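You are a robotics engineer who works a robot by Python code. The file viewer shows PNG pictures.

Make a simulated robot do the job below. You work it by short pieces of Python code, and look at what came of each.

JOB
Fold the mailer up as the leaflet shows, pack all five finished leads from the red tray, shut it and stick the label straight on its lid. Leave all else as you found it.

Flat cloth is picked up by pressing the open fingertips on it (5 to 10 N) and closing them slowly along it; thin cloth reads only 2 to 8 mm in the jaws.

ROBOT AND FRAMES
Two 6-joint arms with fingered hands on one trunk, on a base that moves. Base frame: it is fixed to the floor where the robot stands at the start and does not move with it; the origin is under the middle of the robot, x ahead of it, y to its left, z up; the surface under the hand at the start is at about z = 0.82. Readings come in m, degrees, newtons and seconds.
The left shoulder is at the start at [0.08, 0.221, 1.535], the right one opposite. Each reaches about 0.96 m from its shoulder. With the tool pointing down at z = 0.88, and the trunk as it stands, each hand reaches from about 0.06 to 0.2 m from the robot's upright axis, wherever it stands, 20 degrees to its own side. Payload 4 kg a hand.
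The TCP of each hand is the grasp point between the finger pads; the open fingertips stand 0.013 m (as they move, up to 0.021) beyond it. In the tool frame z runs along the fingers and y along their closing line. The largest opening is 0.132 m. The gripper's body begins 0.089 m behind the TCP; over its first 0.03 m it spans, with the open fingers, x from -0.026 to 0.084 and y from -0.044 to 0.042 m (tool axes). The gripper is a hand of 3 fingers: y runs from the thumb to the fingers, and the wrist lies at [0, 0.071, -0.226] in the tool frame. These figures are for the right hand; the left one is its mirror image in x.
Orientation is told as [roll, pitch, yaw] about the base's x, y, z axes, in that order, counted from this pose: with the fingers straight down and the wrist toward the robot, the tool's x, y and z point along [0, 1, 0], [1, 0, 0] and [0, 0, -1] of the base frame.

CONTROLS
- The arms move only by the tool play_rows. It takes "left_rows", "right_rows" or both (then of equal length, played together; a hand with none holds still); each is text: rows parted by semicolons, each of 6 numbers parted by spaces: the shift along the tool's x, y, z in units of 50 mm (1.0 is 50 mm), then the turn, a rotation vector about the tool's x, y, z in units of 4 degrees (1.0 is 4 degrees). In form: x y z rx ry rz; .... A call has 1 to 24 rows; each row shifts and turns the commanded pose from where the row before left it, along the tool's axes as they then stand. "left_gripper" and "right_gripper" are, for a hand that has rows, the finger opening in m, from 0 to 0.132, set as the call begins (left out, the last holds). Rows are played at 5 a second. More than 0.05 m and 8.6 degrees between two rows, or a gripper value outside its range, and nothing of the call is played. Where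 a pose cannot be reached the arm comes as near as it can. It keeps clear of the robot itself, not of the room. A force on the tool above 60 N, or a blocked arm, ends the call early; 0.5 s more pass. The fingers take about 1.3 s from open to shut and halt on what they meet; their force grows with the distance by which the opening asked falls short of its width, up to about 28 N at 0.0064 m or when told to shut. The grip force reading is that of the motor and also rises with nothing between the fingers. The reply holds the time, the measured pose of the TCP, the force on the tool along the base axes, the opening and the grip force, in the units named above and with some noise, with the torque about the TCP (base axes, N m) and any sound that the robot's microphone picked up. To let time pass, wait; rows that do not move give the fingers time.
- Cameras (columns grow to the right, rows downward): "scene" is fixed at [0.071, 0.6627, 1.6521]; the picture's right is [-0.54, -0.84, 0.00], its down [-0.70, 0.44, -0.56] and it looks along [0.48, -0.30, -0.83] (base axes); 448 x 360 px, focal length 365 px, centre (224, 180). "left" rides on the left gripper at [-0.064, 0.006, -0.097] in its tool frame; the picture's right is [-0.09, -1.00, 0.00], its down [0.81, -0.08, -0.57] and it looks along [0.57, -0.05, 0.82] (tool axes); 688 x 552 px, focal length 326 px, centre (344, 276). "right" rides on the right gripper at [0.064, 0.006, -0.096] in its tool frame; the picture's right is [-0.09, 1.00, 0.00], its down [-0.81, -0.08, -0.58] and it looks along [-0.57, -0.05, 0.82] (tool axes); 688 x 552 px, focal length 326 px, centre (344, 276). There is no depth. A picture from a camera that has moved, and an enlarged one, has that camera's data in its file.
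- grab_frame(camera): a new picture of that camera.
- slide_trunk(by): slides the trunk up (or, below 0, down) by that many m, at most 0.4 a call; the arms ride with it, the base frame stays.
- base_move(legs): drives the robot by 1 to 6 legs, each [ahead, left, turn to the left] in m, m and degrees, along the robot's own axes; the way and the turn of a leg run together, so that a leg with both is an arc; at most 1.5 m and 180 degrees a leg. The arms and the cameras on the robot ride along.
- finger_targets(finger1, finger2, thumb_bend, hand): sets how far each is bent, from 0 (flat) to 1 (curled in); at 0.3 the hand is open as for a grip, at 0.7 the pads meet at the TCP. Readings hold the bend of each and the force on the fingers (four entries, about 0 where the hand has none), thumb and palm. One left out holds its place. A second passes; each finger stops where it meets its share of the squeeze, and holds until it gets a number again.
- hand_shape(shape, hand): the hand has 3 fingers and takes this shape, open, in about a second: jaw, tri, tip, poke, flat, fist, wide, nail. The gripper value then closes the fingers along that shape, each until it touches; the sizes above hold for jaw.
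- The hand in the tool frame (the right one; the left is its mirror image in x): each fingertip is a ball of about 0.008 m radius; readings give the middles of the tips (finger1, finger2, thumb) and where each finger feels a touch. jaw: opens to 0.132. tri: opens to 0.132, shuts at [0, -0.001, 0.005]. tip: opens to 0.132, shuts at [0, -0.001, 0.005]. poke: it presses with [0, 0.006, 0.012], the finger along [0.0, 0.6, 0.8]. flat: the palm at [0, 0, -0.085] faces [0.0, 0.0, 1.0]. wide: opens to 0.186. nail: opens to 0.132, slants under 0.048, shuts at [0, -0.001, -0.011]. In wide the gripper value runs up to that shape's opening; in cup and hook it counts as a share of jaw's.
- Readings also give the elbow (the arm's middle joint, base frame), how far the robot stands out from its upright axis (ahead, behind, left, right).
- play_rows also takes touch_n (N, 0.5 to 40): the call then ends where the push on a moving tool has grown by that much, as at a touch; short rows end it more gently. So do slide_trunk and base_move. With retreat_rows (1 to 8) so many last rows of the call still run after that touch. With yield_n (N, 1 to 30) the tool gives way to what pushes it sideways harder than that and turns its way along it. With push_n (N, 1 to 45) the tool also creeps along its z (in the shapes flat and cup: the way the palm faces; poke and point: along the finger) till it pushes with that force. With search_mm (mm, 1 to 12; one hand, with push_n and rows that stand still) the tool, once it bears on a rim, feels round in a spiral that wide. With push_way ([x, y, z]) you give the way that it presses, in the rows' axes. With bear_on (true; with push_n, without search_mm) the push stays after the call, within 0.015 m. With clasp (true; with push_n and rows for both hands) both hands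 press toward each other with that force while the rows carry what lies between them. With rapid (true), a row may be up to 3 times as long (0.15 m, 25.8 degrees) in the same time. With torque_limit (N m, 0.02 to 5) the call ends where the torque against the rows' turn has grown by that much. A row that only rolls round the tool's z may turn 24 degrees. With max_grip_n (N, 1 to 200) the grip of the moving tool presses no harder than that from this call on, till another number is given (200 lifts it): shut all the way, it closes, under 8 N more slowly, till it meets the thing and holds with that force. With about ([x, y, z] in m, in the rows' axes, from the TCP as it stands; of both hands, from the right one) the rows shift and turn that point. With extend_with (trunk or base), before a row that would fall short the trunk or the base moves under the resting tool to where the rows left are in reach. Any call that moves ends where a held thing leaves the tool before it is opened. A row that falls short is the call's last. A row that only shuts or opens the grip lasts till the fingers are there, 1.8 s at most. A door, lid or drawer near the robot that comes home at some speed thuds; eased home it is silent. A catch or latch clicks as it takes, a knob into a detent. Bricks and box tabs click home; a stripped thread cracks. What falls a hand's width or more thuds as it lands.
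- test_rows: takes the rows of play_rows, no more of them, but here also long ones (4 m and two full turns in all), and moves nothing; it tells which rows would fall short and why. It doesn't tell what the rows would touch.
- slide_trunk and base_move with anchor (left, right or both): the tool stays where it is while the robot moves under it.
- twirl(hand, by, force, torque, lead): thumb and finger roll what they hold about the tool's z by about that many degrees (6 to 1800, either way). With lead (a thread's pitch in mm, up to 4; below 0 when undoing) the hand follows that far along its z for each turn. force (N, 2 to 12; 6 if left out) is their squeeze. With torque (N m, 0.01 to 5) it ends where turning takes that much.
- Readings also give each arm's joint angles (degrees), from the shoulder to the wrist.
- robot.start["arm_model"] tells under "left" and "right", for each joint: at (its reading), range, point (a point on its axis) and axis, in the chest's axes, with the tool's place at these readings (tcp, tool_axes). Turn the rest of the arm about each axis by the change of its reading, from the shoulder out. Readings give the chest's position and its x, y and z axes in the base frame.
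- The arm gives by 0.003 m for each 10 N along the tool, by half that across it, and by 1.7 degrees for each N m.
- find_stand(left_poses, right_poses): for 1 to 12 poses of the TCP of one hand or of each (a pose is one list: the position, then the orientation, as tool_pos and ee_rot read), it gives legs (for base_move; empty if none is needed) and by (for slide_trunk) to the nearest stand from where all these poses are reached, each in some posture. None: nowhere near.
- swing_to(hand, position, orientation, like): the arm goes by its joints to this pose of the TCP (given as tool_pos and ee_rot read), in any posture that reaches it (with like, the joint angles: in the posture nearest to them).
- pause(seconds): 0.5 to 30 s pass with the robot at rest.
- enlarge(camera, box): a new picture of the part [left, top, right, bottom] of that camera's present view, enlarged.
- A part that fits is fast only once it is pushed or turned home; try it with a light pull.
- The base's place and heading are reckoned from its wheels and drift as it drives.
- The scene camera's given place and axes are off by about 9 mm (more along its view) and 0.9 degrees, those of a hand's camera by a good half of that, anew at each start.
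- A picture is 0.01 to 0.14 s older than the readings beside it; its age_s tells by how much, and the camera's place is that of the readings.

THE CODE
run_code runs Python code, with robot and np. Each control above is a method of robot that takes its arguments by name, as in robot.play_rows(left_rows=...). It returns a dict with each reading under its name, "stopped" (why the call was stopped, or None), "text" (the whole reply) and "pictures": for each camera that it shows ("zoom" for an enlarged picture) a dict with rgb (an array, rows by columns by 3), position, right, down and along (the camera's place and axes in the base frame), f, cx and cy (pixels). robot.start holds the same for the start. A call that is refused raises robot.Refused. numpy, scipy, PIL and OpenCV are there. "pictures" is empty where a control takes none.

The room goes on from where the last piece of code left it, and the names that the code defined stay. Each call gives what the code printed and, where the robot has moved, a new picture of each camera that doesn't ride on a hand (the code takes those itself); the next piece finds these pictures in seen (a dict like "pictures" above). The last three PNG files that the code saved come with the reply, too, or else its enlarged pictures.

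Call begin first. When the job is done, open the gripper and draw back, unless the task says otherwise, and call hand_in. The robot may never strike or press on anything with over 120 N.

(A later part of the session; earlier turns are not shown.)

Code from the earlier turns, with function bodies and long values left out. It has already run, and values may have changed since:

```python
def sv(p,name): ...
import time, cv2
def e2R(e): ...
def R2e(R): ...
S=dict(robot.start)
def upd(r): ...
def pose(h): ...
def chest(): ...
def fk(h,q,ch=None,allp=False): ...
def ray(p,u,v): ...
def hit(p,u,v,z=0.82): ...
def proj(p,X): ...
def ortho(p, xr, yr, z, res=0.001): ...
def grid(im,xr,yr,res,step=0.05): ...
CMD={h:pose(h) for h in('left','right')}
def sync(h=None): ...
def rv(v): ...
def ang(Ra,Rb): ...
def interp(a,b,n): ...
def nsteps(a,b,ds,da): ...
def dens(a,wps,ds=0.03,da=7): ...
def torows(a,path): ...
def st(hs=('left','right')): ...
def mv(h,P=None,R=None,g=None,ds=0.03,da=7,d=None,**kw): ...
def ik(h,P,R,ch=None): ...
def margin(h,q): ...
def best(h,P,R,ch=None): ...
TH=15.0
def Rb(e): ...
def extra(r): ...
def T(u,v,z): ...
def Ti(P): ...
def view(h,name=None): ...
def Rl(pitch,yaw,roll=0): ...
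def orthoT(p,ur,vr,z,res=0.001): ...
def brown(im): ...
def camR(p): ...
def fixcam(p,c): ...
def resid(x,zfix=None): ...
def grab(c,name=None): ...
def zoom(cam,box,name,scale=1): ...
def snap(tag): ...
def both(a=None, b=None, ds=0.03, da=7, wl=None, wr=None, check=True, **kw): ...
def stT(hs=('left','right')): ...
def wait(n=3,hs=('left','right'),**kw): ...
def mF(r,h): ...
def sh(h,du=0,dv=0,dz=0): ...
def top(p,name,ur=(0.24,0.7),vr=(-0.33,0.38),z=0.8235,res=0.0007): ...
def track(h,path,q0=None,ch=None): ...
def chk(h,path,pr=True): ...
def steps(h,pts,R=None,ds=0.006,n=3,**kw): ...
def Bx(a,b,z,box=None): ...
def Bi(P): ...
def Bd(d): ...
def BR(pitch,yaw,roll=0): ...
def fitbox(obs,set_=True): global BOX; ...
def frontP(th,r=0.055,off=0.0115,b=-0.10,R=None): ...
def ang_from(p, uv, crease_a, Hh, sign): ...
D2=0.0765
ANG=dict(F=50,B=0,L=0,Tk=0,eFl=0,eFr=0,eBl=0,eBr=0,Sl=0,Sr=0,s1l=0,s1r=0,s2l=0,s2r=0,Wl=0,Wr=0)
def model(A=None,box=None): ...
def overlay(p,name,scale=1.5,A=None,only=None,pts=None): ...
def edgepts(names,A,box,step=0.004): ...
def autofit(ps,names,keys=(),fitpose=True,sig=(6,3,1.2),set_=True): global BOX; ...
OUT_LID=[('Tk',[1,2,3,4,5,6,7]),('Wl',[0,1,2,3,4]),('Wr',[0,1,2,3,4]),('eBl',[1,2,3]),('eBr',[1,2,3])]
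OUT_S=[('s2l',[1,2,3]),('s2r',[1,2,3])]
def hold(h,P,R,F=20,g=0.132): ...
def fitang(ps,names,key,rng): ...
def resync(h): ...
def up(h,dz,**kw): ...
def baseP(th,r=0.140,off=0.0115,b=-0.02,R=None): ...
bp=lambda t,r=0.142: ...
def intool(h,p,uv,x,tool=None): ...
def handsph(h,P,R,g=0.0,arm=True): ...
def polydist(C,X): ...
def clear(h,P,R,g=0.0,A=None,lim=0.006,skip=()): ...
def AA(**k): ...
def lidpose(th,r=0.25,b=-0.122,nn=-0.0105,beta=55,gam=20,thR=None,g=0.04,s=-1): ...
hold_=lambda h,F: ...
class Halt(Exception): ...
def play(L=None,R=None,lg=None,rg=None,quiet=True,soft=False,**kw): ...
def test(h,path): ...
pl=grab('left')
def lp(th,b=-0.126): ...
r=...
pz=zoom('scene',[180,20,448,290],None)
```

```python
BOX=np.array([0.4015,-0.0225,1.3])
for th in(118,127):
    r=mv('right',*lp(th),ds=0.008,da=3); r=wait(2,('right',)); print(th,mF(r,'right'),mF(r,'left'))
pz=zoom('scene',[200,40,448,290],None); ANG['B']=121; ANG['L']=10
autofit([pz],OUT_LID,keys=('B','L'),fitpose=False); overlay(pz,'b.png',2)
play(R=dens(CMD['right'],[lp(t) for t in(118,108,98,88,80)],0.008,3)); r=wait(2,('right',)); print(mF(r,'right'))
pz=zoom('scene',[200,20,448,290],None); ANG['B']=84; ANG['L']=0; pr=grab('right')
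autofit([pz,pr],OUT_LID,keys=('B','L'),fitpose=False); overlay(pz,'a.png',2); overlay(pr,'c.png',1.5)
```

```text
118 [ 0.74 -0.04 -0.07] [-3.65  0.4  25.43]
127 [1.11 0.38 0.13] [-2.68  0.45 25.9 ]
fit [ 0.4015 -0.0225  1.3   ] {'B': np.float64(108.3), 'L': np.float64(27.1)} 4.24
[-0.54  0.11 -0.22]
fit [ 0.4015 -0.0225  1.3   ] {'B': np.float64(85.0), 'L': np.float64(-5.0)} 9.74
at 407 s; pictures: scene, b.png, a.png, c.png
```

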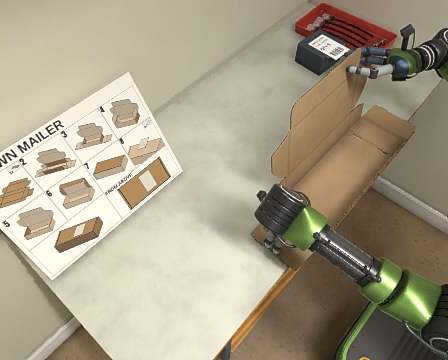

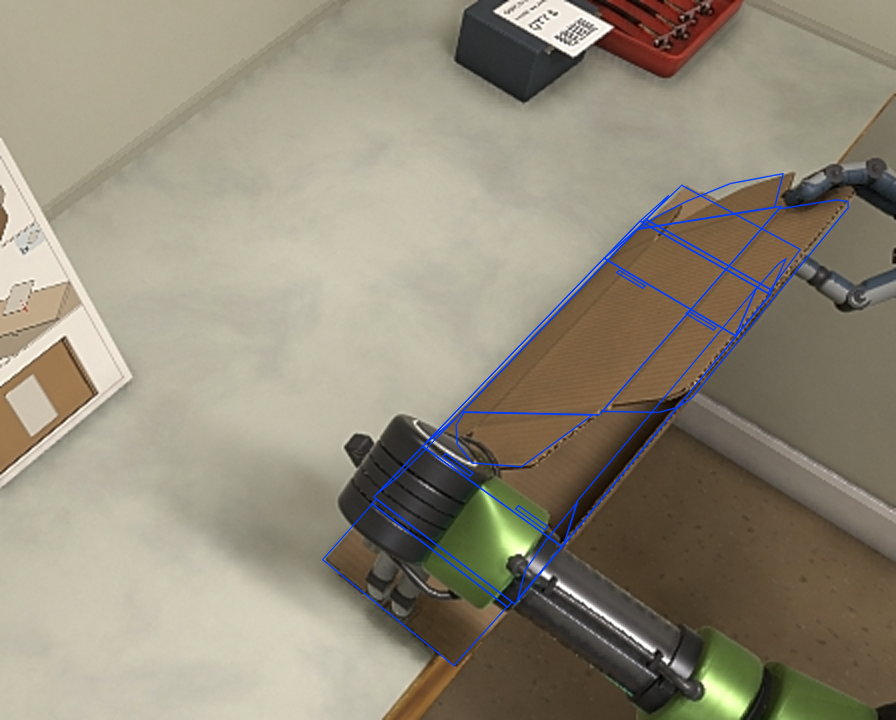

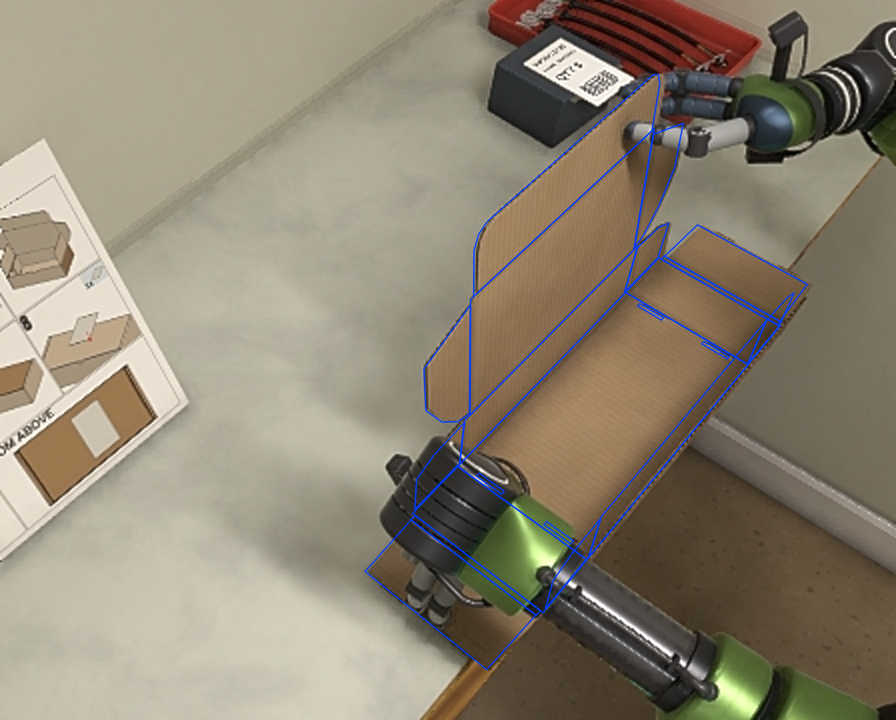

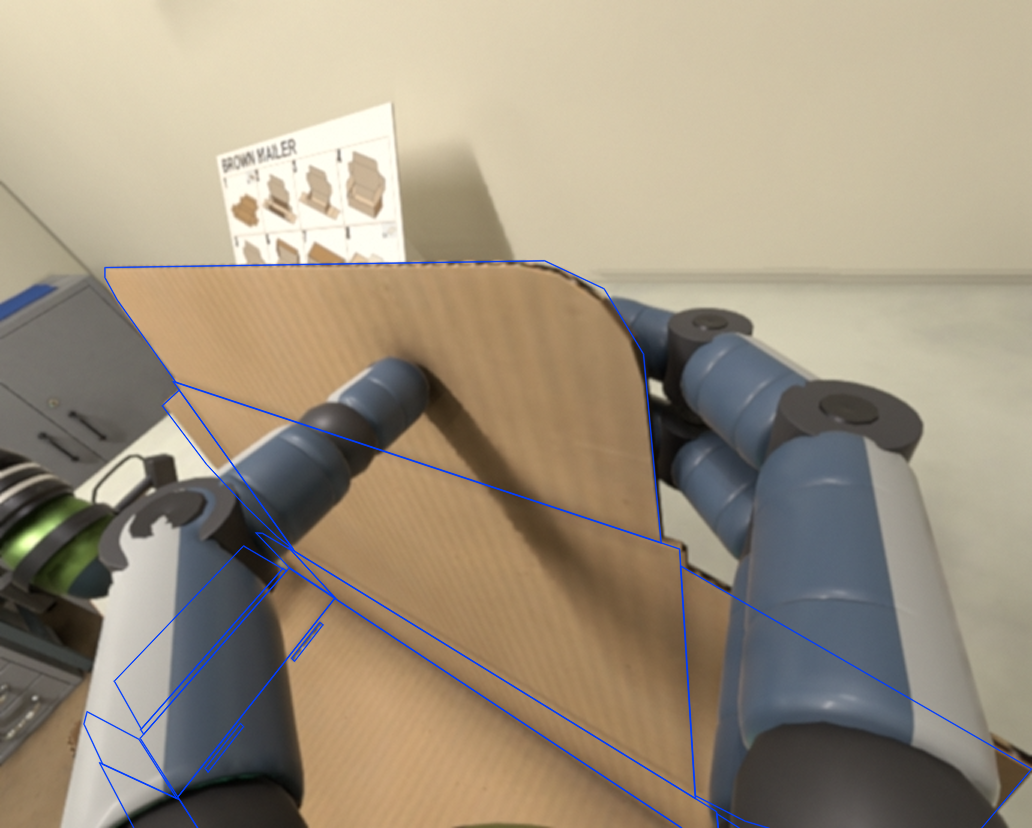

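```python
mv('right',*lp(87),ds=0.008,da=3); r=wait(3,('right',)); print(mF(r,'right'))
pz=zoom('scene',[200,20,448,290],None); ANG['B']=88; ANG['L']=0; pr=grab('right'); pl=grab('left')
autofit([pz,pr],OUT_LID,keys=('B','L'),fitpose=False); overlay(pz,'a.png',2); overlay(pl,'b.png',1.5)
```

```text
[ 0.18 -0.39 -0.17]
fit [ 0.4015 -0.0225  1.3   ] {'B': np.float64(88.5), 'L': np.float64(-2.1)} 9.56
at 409 s; pictures: scene, a.png, b.png
```

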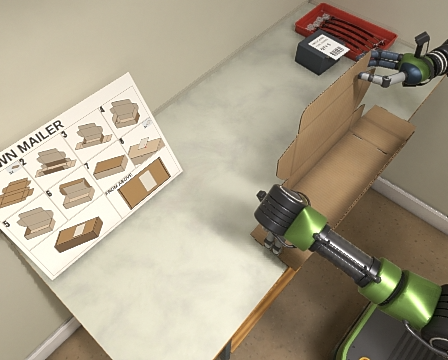

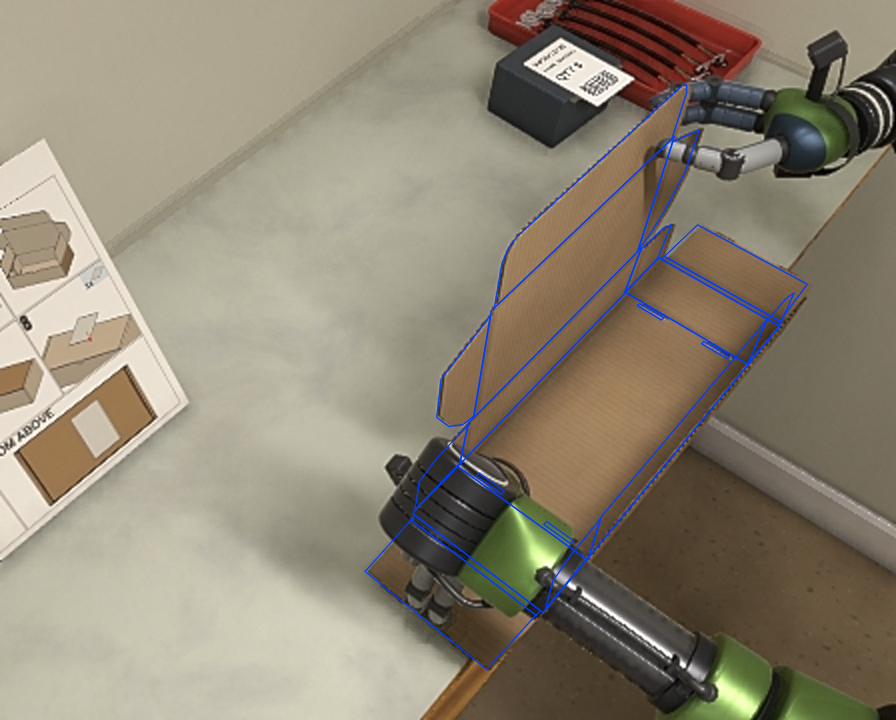

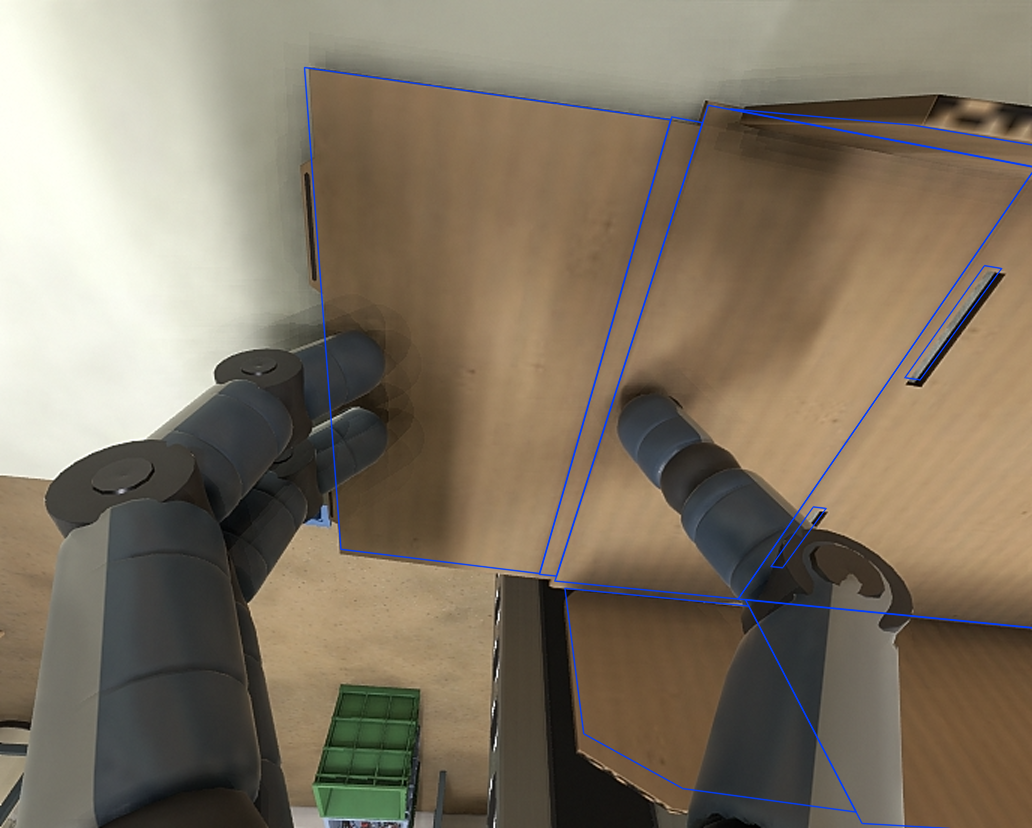

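```python
mv('right',d=T(0,-0.09,0.02),ds=0.015)
up('left',0.06)
both((Bx(-0.03,0.30,0.14),BR(20,90,-25)),(Bx(-0.03,-0.30,0.14),BR(20,-90,25)),lg=0.132,rg=0.132); wait(4)
pl=grab('left'); pr=grab('right'); pz=zoom('scene',[200,20,448,290],None)
ANG['F']=92
autofit([pz,pl,pr],OUT_LID+OUT_S,keys=('B','L')); overlay(pl,'a.png',1.5); overlay(pr,'b.png',1.5); overlay(pz,'c.png',2)
```

```text
Traceback (most recent call last):
  File "code53", line 4, in <module>
    both((Bx(-0.03,0.30,0.14),BR(20,90,-25)),(Bx(-0.03,-0.30,0.14),BR(20,-90,25)),lg=0.132,rg=0.132); wait(4)
    ~~~~^^^^^^^^^^^^^^^^^^^^^^^^^^^^^^^^^^^^^^^^^^^^^^^^^^^^^^^^^^^^^^^^^^^^^^^^^^^^^^^^^^^^^^^^^^^^
  File "code15", line 13, in both
    if m<1: raise Exception('margin %s %.1f %s'%(h,m,[round(best(h,*x)[1]) for x in p]))
            ^^^^^^^^^^^^^^^^^^^^^^^^^^^^^^^^^^^^^^^^^^^^^^^^^^^^^^^^^^^^^^^^^^^^^^^^^^^^
Exception: margin right -2.0 [11, 10, 9, 8, 6, 5, 3, 1, 0, -2]
at 413 s; pictures: scene
```

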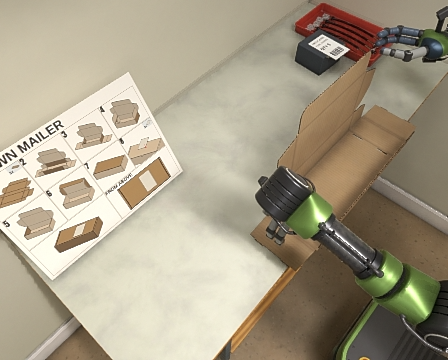

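```python
r=upd(robot.slide_trunk(by=0.07)); resync('left'); resync('right')
both((Bx(-0.01,0.28,0.15),BR(35,90,-15)),(Bx(-0.01,-0.28,0.15),BR(35,-90,15)),lg=0.132,rg=0.132); wait(4); stT()
pl=grab('left'); pr=grab('right'); pz=zoom('scene',[200,20,448,290],None)
ANG['F']=92
autofit([pz,pl,pr],OUT_LID+OUT_S,keys=('B','L')); overlay(pl,'a.png',1.5); overlay(pr,'b.png',1.5); overlay(pz,'c.png',2)
```

```text
left T [0.3841 0.2564 0.9708] F [-0.  -0.1  1.8] gap 0.1321 gf 0.0 q [21, -6, 0, 109, 62, -88, 68]
  right T [ 0.398  -0.3026  0.9708] F [-0.7  0.2 -0.4] gap 0.1312 gf 0.1 q [34, 3, 0, 100, 65, -100, 61]
fit [ 0.3997 -0.0219  1.0339] {'B': np.float64(85.5), 'L': np.float64(1.5)} 18.06
at 420 s; pictures: scene, a.png, b.png, c.png
```

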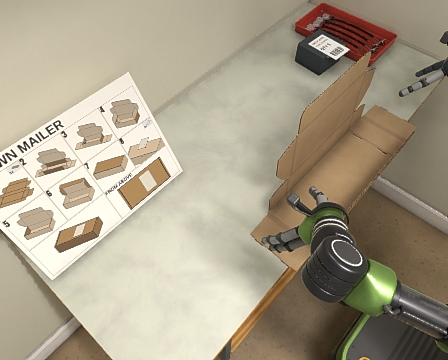

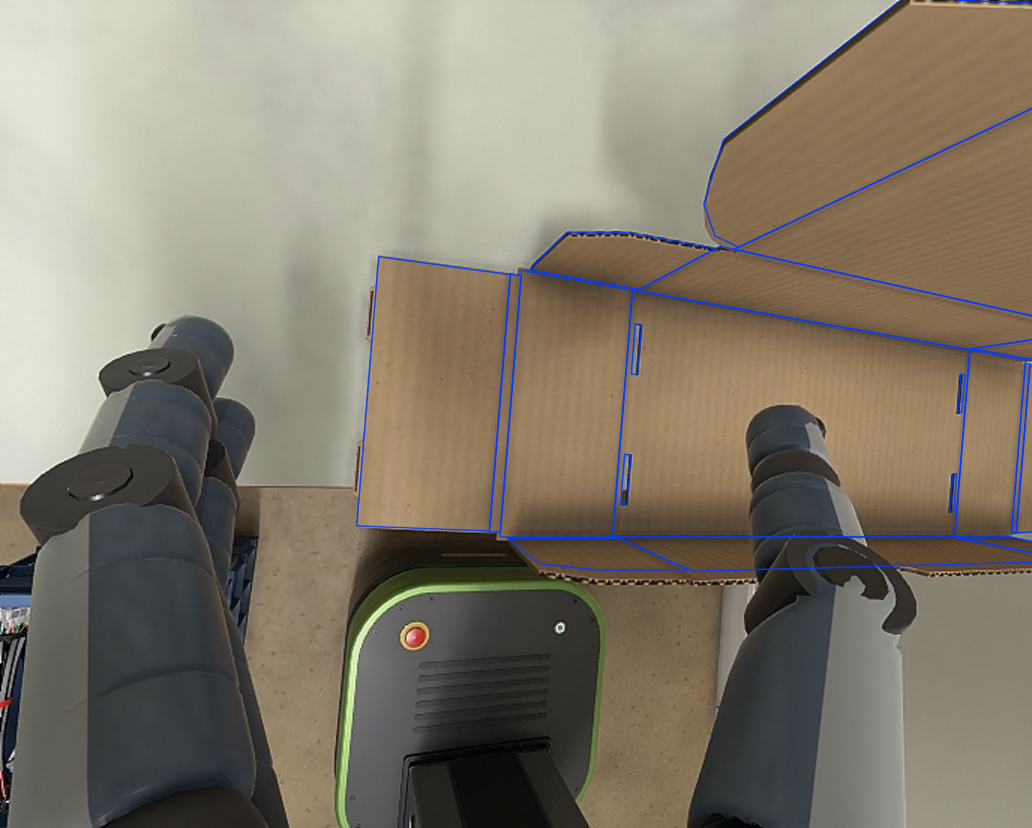

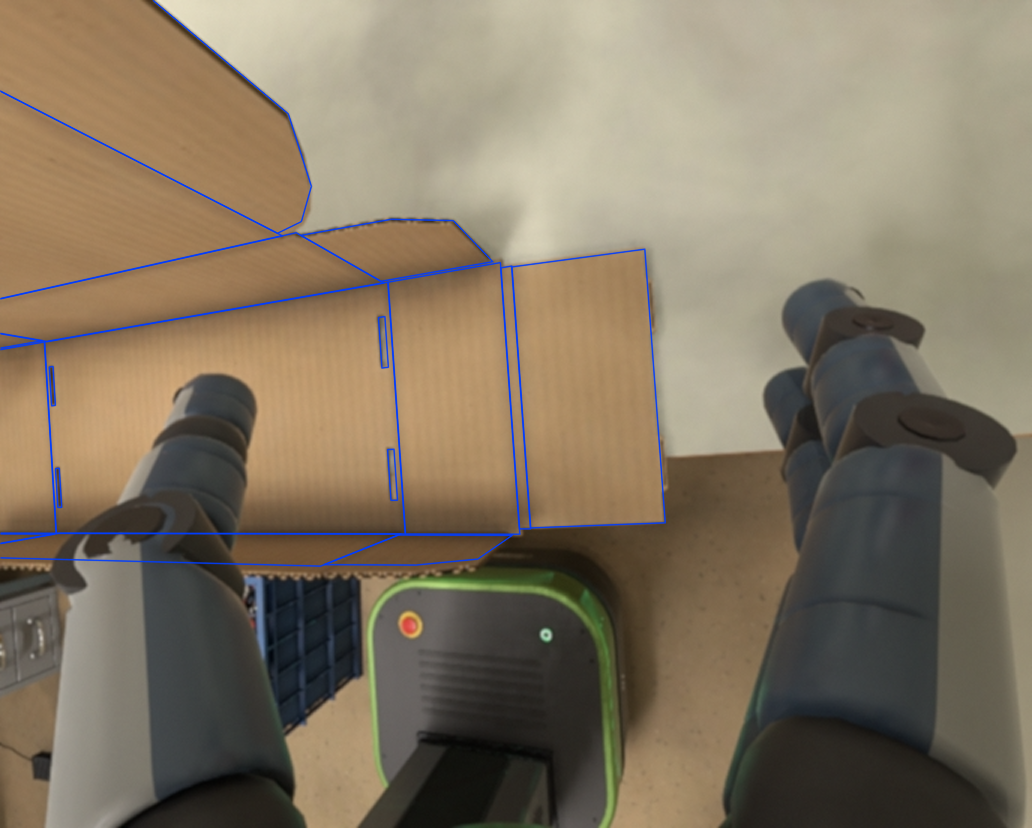

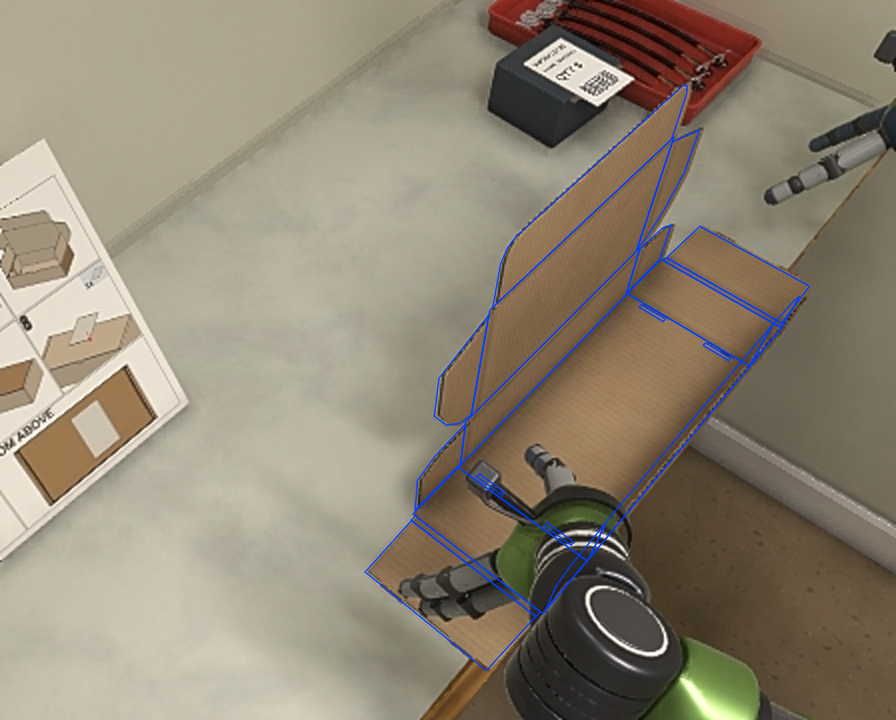

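```python
ANG['F']=88
def touchpose(h,R,X,m,A,panel,g=0.0,ref=(0,0,0.003),gap=0.0):
    # slide the hand along m (outward normal) until it just touches the panel
    poly=model(A)[panel]; P0=X-R@np.array(ref); C,rad,names=handsph(h,P0,R,g,arm=False)
    for s in np.arange(0.09,-0.03,-0.0005):
        d=polydist(C+m*s,poly)-rad-0.0015
        if d.min()<gap: break
    i=np.argmin(d); return P0+m*s,names[i],C[i]+m*s
def earpose(h,key,e,R,r=0.055,z=0.036,gap=0.0):
    sa=-1 if key[1]=='F' else 1; sb=1 if key[2]=='l' else -1; t=np.radians(e)
    d=np.array([-sa*np.sin(t),sb*np.cos(t),0]); m=np.array([sa*np.cos(t),sb*np.sin(t),0])
    X=Bx(sa*D2,sb*0.1543,z)+Bd(d*r); A=AA(**{key:e})
    P,nm,c=touchpose(h,R,X,Bd(m),A,key,gap=gap)
    return P,R,nm,Bi(c),A
def RF(e): return rv([0,0,np.interp(e,[0,122],[25,75])])@BR(45,-90-np.interp(e,[0,122],[10,40]))
def RBk(e): return BR(np.interp(e,[0,60,122],[0,10,20]),-90,50)
for key,Rf in(('eFr',RF),('eBr',RBk)):
    for e in(0,20,45,70,95,122):
        P,R,nm,c,A=earpose('right',key,e,Rf(e)); q,m=best('right',P,R)
        print(key,e,Bi(P).round(3),nm,c.round(3),q.round(),clear('right',P,R,0,A,lim=0.008,skip=(key,)))
```

```text
eFr 0 [-0.099 -0.21   0.038] ftip [-0.087 -0.209  0.043] [  35.  -10.    0.   93.   60. -100.   24.] []
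eFr 20 [-0.079 -0.214  0.038] ftip [-0.067 -0.212  0.043] [  34.   -4.    0.   86.   61. -105.   24.] []
eFr 45 [-0.053 -0.208  0.038] ftip [-0.041 -0.205  0.042] [  32.    4.    0.   76.   62. -109.   25.] []
eFr 70 [-0.032 -0.19   0.038] ftip [-0.02  -0.186  0.042] [  28.   11.    0.   67.   63. -112.   25.] []
eFr 95 [-0.021 -0.167  0.038] ttip [-0.047 -0.163  0.068] [  24.   16.    0.   58.   62. -115.   25.] []
eFr 122 [-0.019 -0.145  0.038] ttip [-0.042 -0.145  0.07 ] [  21.   22.    0.   49.   61. -118.   25.] []
Traceback (most recent call last):
  File "code55", line 21, in <module>
    print(key,e,Bi(P).round(3),nm,c.round(3),q.round(),clear('right',P,R,0,A,lim=0.008,skip=(key,)))
                                             ^^^^^^^
AttributeError: 'NoneType' object has no attribute 'round'
at 420 s; pictures: none, as the robot has not moved
```

```python
def touchpose(h,R,X,m,A,panel,g=0.0,ref=(0,0,0.003),gap=0.0):
    poly=model(A)[panel]; P0=X-R@np.array(ref); C,rad,names=handsph(h,P0,R,g,arm=False)
    ss=np.arange(0.07,-0.02,-0.0005); d=(polydist((C[None]+ss[:,None,None]*m).reshape(-1,3),poly).reshape(len(ss),-1)-rad-0.0015)
    k=np.argmax(d.min(1)<gap) if (d.min(1)<gap).any() else len(ss)-1; i=np.argmin(d[k]); s=ss[k]
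    return P0+m*s,names[i],C[i]+m*s
def OR_(h,psi,tau,sig):
    # right hand: pointing azimuth psi (0 ahead, 90 inward), tilt tau from straight down, spin sig (0: camera on top); left is the mirror image
    s=1 if h=='right' else -1
    return rv([0,0,TH+BOX[2]+s*psi])@rv([0,-tau,0])@e2R([0,0,s*(-90+sig)])
def minclear(h,P,R,g,A,skip=(),lim=0.02):
    c=clear(h,P,R,g,A,lim=lim,skip=skip); return c[0][0] if c else lim*1000
t0=time.time()
for key,psis in(('eFr',(20,40,60,80)),('eBr',(60,80,100))):
    res=[]
    for psi in psis:
        for tau in(25,45,60):
            for sig in(-110,-90,-60,-30,0,30,60,90):
                R=OR_('right',psi,tau,sig); mm=99; cc=99; lev=1; nms=[]
                for e in(0,122,60,30,90):
                    P,R,nm,c,A=earpose('right',key,e,R); mm=min(mm,best('right',P,R)[1])
                    if mm<12: break
                    cc=min(cc,minclear('right',P,R,0,A,skip=(key,))); nms.append(nm)
                    lev=min(lev,np.hypot(abs(c[0])-D2,abs(c[1])-0.1543))
                    if cc<3: break
                else: res.append((round(min(mm/2,cc,lev*300),1),psi,tau,sig,round(mm),cc,round(lev,3),nms))
    print(key); [print(x) for x in sorted(res,reverse=True)[:8]]
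print(time.time()-t0)
```

```text
eFr
(13, 60, 45, -110, 29, 13, np.float64(0.044), ['ftip', 'ftip', 'ftip', 'ttip', 'ftip'])
(np.float64(12.5), 60, 25, -90, 25, 19, np.float64(0.049), ['ftip', 'ftip', 'ttip', 'ttip', 'ttip'])
(np.float64(12.4), 40, 45, 90, 25, 17, np.float64(0.046), ['fmid', 'fmid', 'fmid', 'fmid', 'fmid'])
(np.float64(12.2), 40, 25, -60, 24, 20.0, np.float64(0.041), ['ftip', 'ttip', 'ttip', 'ttip', 'ttip'])
(np.float64(11.4), 60, 45, 90, 23, 20.0, np.float64(0.045), ['fmid', 'fmid', 'fmid', 'fmid', 'fmid'])
(11, 60, 25, -110, 38, 11, np.float64(0.047), ['ttip', 'ftip', 'ttip', 'ttip', 'ftip'])
(np.float64(10.7), 80, 45, 90, 21, 20.0, np.float64(0.045), ['fmid', 'fmid', 'fmid', 'fmid', 'fmid'])
(np.float64(10.4), 60, 60, -110, 21, 13, np.float64(0.044), ['ftip', 'ftip', 'ftip', 'ftip', 'ftip'])
eBr
(np.float64(13.4), 80, 45, 90, 27, 20.0, np.float64(0.046), ['fmid', 'ftip', 'fmid', 'fmid', 'fmid'])
(np.float64(13.1), 60, 45, 90, 26, 15, np.float64(0.044), ['fmid', 'ftip', 'fmid', 'fmid', 'fmid'])
(np.float64(12.1), 60, 45, -110, 24, 19, np.float64(0.06), ['fmid', 'ftip', 'ftip', 'fmid', 'ftip'])
(11, 60, 25, -110, 48, 11, np.float64(0.046), ['fmid', 'ttip', 'ftip', 'fmid', 'ftip'])
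(7, 100, 25, 90, 26, 7, np.float64(0.046), ['fmid', 'fmid', 'fmid', 'fmid', 'fmid'])
(6, 60, 60, 90, 34, 6, np.float64(0.044), ['fmid', 'ftip', 'ftip', 'fmid', 'ftip'])
(np.float64(6.0), 60, 45, 60, 12, 20.0, np.float64(0.05), ['ttip', 'ftip', 'ftip', 'ftip', 'ftip'])
(4, 80, 25, -110, 29, 4, np.float64(0.044), ['fmid', 'ttip', 'ftip', 'ftip', 'ttip'])
4.8049633502960205
at 420 s; pictures: none, as the robot has not moved
```

```python
def safe(h,path,g,A=None,lim=0.003,skip=()):
    m=chk(h,path,False); bad=[(i,c[:2]) for i,c in((i,clear(h,*p,g,A,lim=lim,skip=skip)) for i,p in enumerate(path)) if c]
    if m<2 or bad: raise Halt('unsafe %s margin %.1f %s'%(h,m,bad[:5]))
def go(h,wps,g=None,gchk=None,ds=0.03,da=7,skip=(),lim=0.003,**kw):
    path=dens(CMD[h],wps,ds,da); safe(h,path,gchk if gchk is not None else (g if g is not None else S[h+'_finger_gap']),skip=skip,lim=lim)
    return play(L=path,lg=g,**kw) if h=='left' else play(R=path,rg=g,**kw)
def holdbase(h,a,b,F=14,pitch=0,yaw=90):
    s=1 if h=='left' else -1; R=BR(pitch,s*yaw)
    go(h,[(Bx(a,b+s*0.0,0.105),R),(Bx(a,b,0.024),R)],g=0.132,lim=0.002); hold_(h,F)
go('left',[(Bx(-0.035,0.2,0.12),BR(8,90))])
holdbase('left',-0.03,0.05)
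RE=OR_('right',60,45,-110)
def foldear(h,key,emax,R,e0=-8,eb=72):
    P0=earpose(h,key,e0,R,gap=0.004)[0]
    return P0,[(earpose(h,key,e,R)[0],R) for e in np.linspace(max(e0,0),emax,max(3,int((emax-e0)/10)))],[(earpose(h,key,e,R,gap=0.002)[0],R) for e in np.linspace(emax-8,eb,5)]
P0,fw,bk=foldear('right','eFr',120,RE)
go('right',[(Bx(-0.08,-0.28,0.13),OR_('right',40,40,-60)),(P0+Bd([-0.012,-0.03,0.04]),RE),(P0,RE)],g=0.0,gchk=0.04); wait(2,('right',))
play(R=dens(CMD['right'],fw,0.008),touch_n=8); r=wait(2,('right',)); print(mF(r,'right'))
pl=grab('left'); pz=zoom('scene',[280,70,448,210],None); overlay(pz,'b.png',2,A=AA(eFr=120))
play(R=dens(CMD['right'],bk,0.008)); wait(2,('right',))
ANG['eFr']=83; pz=zoom('scene',[280,70,448,210],None); overlay(pz,'a.png',2); pr=grab('right'); overlay(pr,'c.png',1.5)
```

```text
STOPPED stopped in row 7 (left hand): the force on the tool changed by as much as was asked; the commanded pose now lies on the row's line, as far along as the tool got False
  left T [0.3684 0.0267 0.8337] F [-2.3  0.5 12.5] gap 0.1311 gf 0.1 q [-19, 13, 0, 76, 38, -76, 104]
Traceback (most recent call last):
  File "code57", line 18, in <module>
    go('right',[(Bx(-0.08,-0.28,0.13),OR_('right',40,40,-60)),(P0+Bd([-0.012,-0.03,0.04]),RE),(P0,RE)],g=0.0,gchk=0.04); wait(2,('right',))
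    ~~^^^^^^^^^^^^^^^^^^^^^^^^^^^^^^^^^^^^^^^^^^^^^^^^^^^^^^^^^^^^^^^^^^^^^^^^^^^^^^^^^^^^^^^^^^^^^^^^^^^^^^^^^^^^^^^^^
  File "code57", line 6, in go
    path=dens(CMD[h],wps,ds,da); safe(h,path,gchk if gchk is not None else (g if g is not None else S[h+'_finger_gap']),skip=skip,lim=lim)
                                 ~~~~^^^^^^^^^^^^^^^^^^^^^^^^^^^^^^^^^^^^^^^^^^^^^^^^^^^^^^^^^^^^^^^^^^^^^^^^^^^^^^^^^^^^^^^^^^^^^^^^^^^^^
  File "code57", line 4, in safe
    if m<2 or bad: raise Halt('unsafe %s margin %.1f %s'%(h,m,bad[:5]))
                   ^^^^^^^^^^^^^^^^^^^^^^^^^^^^^^^^^^^^^^^^^^^^^^^^^^^^
Halt: unsafe right margin 10.6 [(11, [(1, 'eFr', 'ttip')])]
at 428 s; pictures: scene
```

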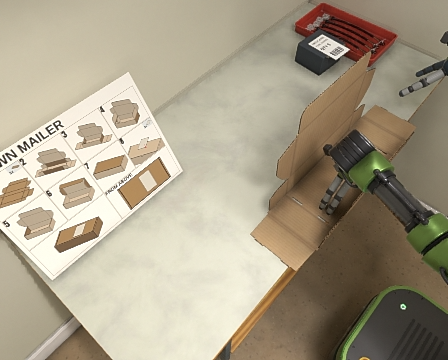

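```python
wait(7,('right',),rg=0.0)
go('right',[(Bx(-0.08,-0.28,0.13),OR_('right',40,40,-60)),(P0+Bd([-0.012,-0.03,0.04]),RE),(P0,RE)],gchk=0.0); wait(2,('right',))
play(R=dens(CMD['right'],fw,0.008),touch_n=8); r=wait(2,('right',)); print(mF(r,'right'))
pl=grab('left'); pz=zoom('scene',[280,70,448,210],None); overlay(pz,'b.png',2,A=AA(eFr=120))
play(R=dens(CMD['right'],bk,0.008)); wait(2,('right',))
ANG['eFr']=83; pz=zoom('scene',[280,70,448,210],None); overlay(pz,'a.png',2); pr=grab('right'); overlay(pr,'c.png',1.5)
```

```text
[ 0.09 -0.49 -0.17]
at 455 s; pictures: scene, b.png, a.png, c.png
```

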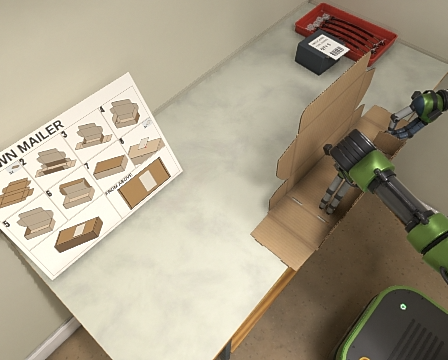

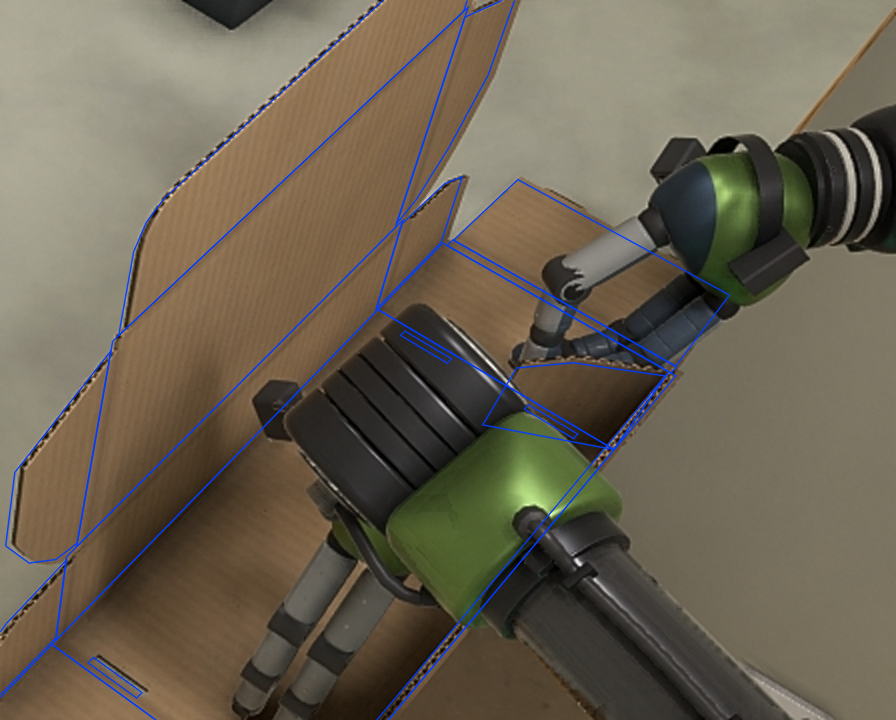

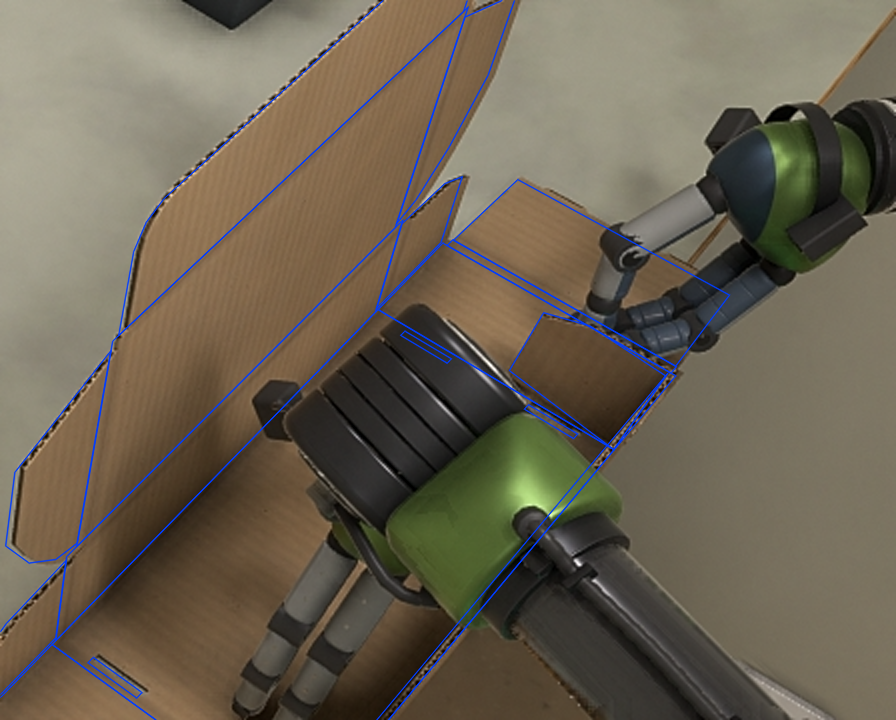

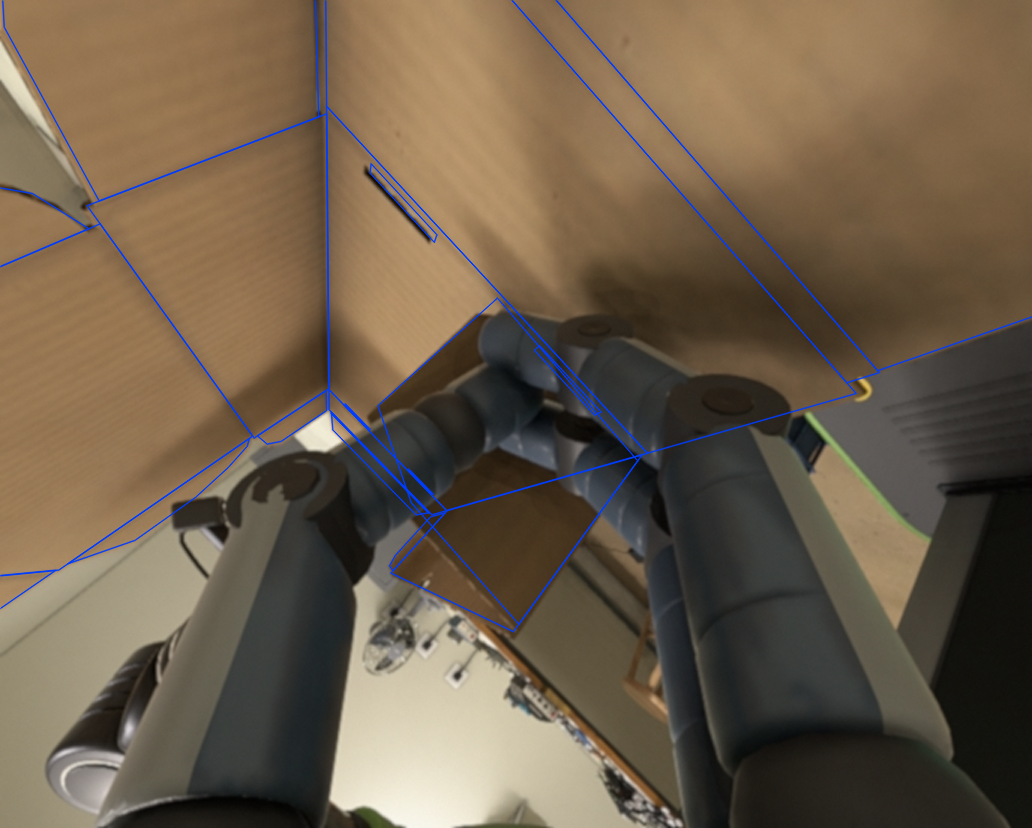

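```python
P0,fw,bk=foldear('right','eFr',122.5,RE,e0=75)
play(R=dens(CMD['right'],fw+bk,0.008),touch_n=8); ANG['eFr']=86
P0,fw,bk=foldear('right','eBr',122,RE,e0=-10)
print(Bi(P0))
go('right',[(Bx(-0.01,-0.26,0.045),RE),(Bx(0.105,-0.262,0.045),RE),(P0,RE)],gchk=0.0,ds=0.015,lim=0.002); wait(2,('right',))
pr=grab('right'); overlay(pr,'c.png',1)
play(R=dens(CMD['right'],fw,0.008),touch_n=8); r=wait(2,('right',)); print(mF(r,'right'))
pz=zoom('scene',[280,70,448,210],None); overlay(pz,'b.png',2,A=AA(eBr=122))
play(R=dens(CMD['right'],bk,0.008)); ANG['eBr']=85
go('right',[(Bx(0.0,-0.24,0.06),RE),(Bx(-0.02,-0.27,0.13),OR_('right',40,40,-60))],gchk=0.0,lim=0.001)
pz=zoom('scene',[280,70,448,210],None); overlay(pz,'a.png',2)
```

```text
[ 0.1529 -0.1983  0.0381]
Traceback (most recent call last):
  File "code59", line 6, in <module>
    go('right',[(Bx(-0.01,-0.26,0.045),RE),(Bx(0.105,-0.262,0.045),RE),(P0,RE)],gchk=0.0,ds=0.015,lim=0.002); wait(2,('right',))
    ~~^^^^^^^^^^^^^^^^^^^^^^^^^^^^^^^^^^^^^^^^^^^^^^^^^^^^^^^^^^^^^^^^^^^^^^^^^^^^^^^^^^^^^^^^^^^^^^^^^^^^^^
  File "code57", line 6, in go
    path=dens(CMD[h],wps,ds,da); safe(h,path,gchk if gchk is not None else (g if g is not None else S[h+'_finger_gap']),skip=skip,lim=lim)
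                                 ~~~~^^^^^^^^^^^^^^^^^^^^^^^^^^^^^^^^^^^^^^^^^^^^^^^^^^^^^^^^^^^^^^^^^^^^^^^^^^^^^^^^^^^^^^^^^^^^^^^^^^^^^
  File "code57", line 4, in safe
    if m<2 or bad: raise Halt('unsafe %s margin %.1f %s'%(h,m,bad[:5]))
                   ^^^^^^^^^^^^^^^^^^^^^^^^^^^^^^^^^^^^^^^^^^^^^^^^^^^^
Halt: unsafe right margin -99.0 []
at 462 s; pictures: scene
```

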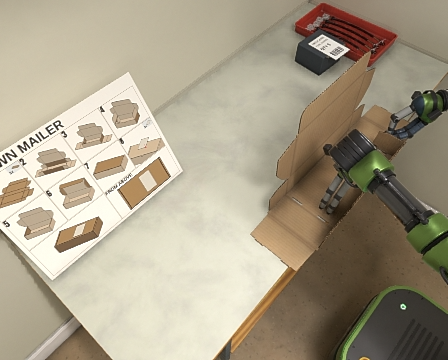

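```python
for psi,tau,sig,r_,z in((60,45,-110,0.055,0.036),(80,45,-100,0.06,0.036),(90,45,-100,0.06,0.036),(80,35,-100,0.06,0.036),(90,40,-90,0.06,0.036),(100,40,-90,0.06,0.036),(80,45,90,0.06,0.036)):
    R=OR_('right',psi,tau,sig); print(psi,tau,sig)
    for e in(-3,10,40,80,122):
        P,R,nm,c,A=earpose('right','eBr',e,R,r=r_,z=z); q,m=best('right',P,R)
        print('   ',e,Bi(P).round(3),nm,c.round(3),None if q is None else q.round(),clear('right',P,R,0,A,lim=0.008,skip=('eBr',))[:2])
```

```text
60 45 -110
    -3 [ 0.133 -0.208  0.038] fprox [ 0.091 -0.238  0.051] [ 23.  37.   0.  19.  95. -70.  70.] []
    10 [ 0.106 -0.217  0.038] fmid [ 0.073 -0.236  0.044] [ 25.  28.   0.  36.  92. -71.  79.] []
    40 [ 0.06  -0.215  0.038] ftip [ 0.041 -0.216  0.038] [ 27.  17.   0.  53.  89. -73.  86.] []
    80 [ 0.025 -0.185  0.038] ftip [ 0.017 -0.175  0.037] [ 26.   9.   0.  65.  88. -72.  89.] []
    122 [ 0.023 -0.136  0.038] ftip [ 0.015 -0.126  0.037] [ 19.   5.   0.  69.  89. -66.  90.] [(-11, 'eFr', 'fmid'), (-6, 'eFr', 'fprox')]
80 45 -100
    -3 [ 0.111 -0.215  0.038] fmid [ 0.093 -0.231  0.036] None []
    10 [ 0.092 -0.22   0.038] ftip [ 0.076 -0.229  0.036] None []
    40 [ 0.055 -0.217  0.038] ftip [ 0.044 -0.212  0.035] None []
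    80 [ 0.02  -0.182  0.038] ftip [ 0.008 -0.177  0.035] [ 26.  26.   0.  40.  81. -96.  71.] []
    122 [ 0.019 -0.134  0.038] ftip [ 0.031 -0.136  0.032] [ 20.  21.   0.  48.  83. -92.  75.] [(-6, 'eFr', 'fmid'), (1, 'eFr', 'ftip')]
90 45 -100
    -3 [ 0.107 -0.215  0.038] ftip [ 0.093 -0.227  0.036] None []
    10 [ 0.09  -0.22   0.038] ftip [ 0.078 -0.217  0.035] None []
    40 [ 0.054 -0.216  0.038] ftip [ 0.042 -0.213  0.035] None []
    80 [ 0.02  -0.18   0.038] ftip [ 0.008 -0.176  0.035] None []
    122 [ 0.019 -0.136  0.038] ftip [ 0.03  -0.135  0.032] [ 20.  31.   0.  30.  79. -99.  67.] [(-2, 'eFr', 'fmid'), (0, 'eFr', 'ftip')]
80 35 -100
    -3 [ 0.112 -0.214  0.038] fmid [ 0.094 -0.231  0.04 ] None []
    10 [ 0.092 -0.22   0.038] ftip [ 0.076 -0.229  0.038] None []
    40 [ 0.055 -0.216  0.038] ftip [ 0.043 -0.212  0.035] [ 25.  32.   0.  36.  72. -92.  72.] []
    80 [ 0.02  -0.182  0.038] ttip [ 0.025 -0.175  0.069] [ 23.  20.   0.  55.  73. -92.  80.] []
    122 [ 0.017 -0.137  0.038] ttip [ 0.023 -0.13   0.069] [ 18.  16.   0.  60.  75. -88.  83.] [(-8, 'eFr', 'fmid'), (-3, 'eFr', 'ftip')]
90 40 -90
    -3 [ 0.105 -0.215  0.038] ftip [ 0.093 -0.229  0.036] None []
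    10 [ 0.09  -0.219  0.038] ftip [ 0.078 -0.218  0.034] None []
    40 [ 0.054 -0.215  0.038] ftip [ 0.042 -0.214  0.034] None []
    80 [ 0.02  -0.181  0.038] ttip [ 0.02  -0.176  0.061] [  23.   38.    0.   21.   69. -104.   54.] []
    122 [ 0.018 -0.137  0.038] ftip [ 0.03  -0.135  0.034] [  18.   30.    0.   36.   73. -103.   62.] [(-9, 'Wr', 'cam'), (0, 'eFr', 'fmid')]
100 40 -90
    -3 [ 0.104 -0.215  0.038] ftip [ 0.092 -0.216  0.034] None []
    10 [ 0.09  -0.219  0.038] ftip [ 0.078 -0.22   0.034] None []
    40 [ 0.053 -0.214  0.038] ftip [ 0.041 -0.215  0.034] None []
    80 [ 0.02  -0.181  0.038] ttip [ 0.019 -0.176  0.061] None []
    122 [ 0.017 -0.138  0.038] ftip [ 0.029 -0.135  0.034] None [(-15, 'Wr', 'cam'), (4, 'eFr', 'fmid')]
80 45 90
    -3 [ 0.107 -0.215  0.038] fmid [ 0.096 -0.212  0.067] [ 15.  37.   0.  37.   5. -75. -97.] []
    10 [ 0.093 -0.22   0.038] fmid [ 0.082 -0.215  0.059] [ 16.  34.   0.  44.   5. -78. -97.] []
    40 [ 0.057 -0.219  0.038] fmid [ 0.046 -0.213  0.059] [ 17.  26.   0.  57.   5. -84. -98.] []
    80 [ 0.02  -0.184  0.038] fmid [ 0.009 -0.178  0.059] [ 14.  17.   0.  70.   5. -88. -95.] []
    122 [ 0.017 -0.137  0.038] ftip [ 0.03  -0.135  0.036] [  9.  15.   0.  73.   5. -88. -89.] []
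at 462 s; pictures: none, as the robot has not moved
```

```python
RE2=OR_('right',80,45,90)
def foldear(h,key,emax,R,e0=-8,eb=72,r=0.06):
    P0=earpose(h,key,e0,R,gap=0.004,r=r)[0]
    return P0,[(earpose(h,key,e,R,r=r)[0],R) for e in np.linspace(max(e0,0),emax,max(3,int((emax-e0)/10)))],[(earpose(h,key,e,R,gap=0.002,r=r)[0],R) for e in np.linspace(emax-8,eb,5)]
P0,fw,bk=foldear('right','eBr',122,RE2,e0=-7)
go('right',[(Bx(-0.03,-0.26,0.06),RE),(Bx(0.0,-0.29,0.08),OR_('right',35,45,-40)),(Bx(0.03,-0.29,0.08),OR_('right',30,48,25)),(Bx(0.05,-0.28,0.06),OR_('right',60,48,80)),(Bx(0.11,-0.265,0.045),RE2),(P0,RE2)],gchk=0.0,ds=0.02,lim=0.002); wait(2,('right',))
pr=grab('right'); overlay(pr,'c.png',1)
play(R=dens(CMD['right'],fw,0.008),touch_n=8); r=wait(2,('right',)); print(mF(r,'right'))
pz=zoom('scene',[280,70,448,210],None); overlay(pz,'b.png',2,A=AA(eBr=122))
play(R=dens(CMD['right'],bk,0.008)); ANG['eBr']=85
go('right',[(Bx(0.01,-0.24,0.06),RE2),(Bx(0.0,-0.27,0.09),OR_('right',40,48,60))],gchk=0.0,lim=0.001)
pz=zoom('scene',[280,70,448,210],None); overlay(pz,'a.png',2)
```

```text
[-0.7  -0.84  0.61]
at 493 s; pictures: scene, c.png, b.png, a.png
```

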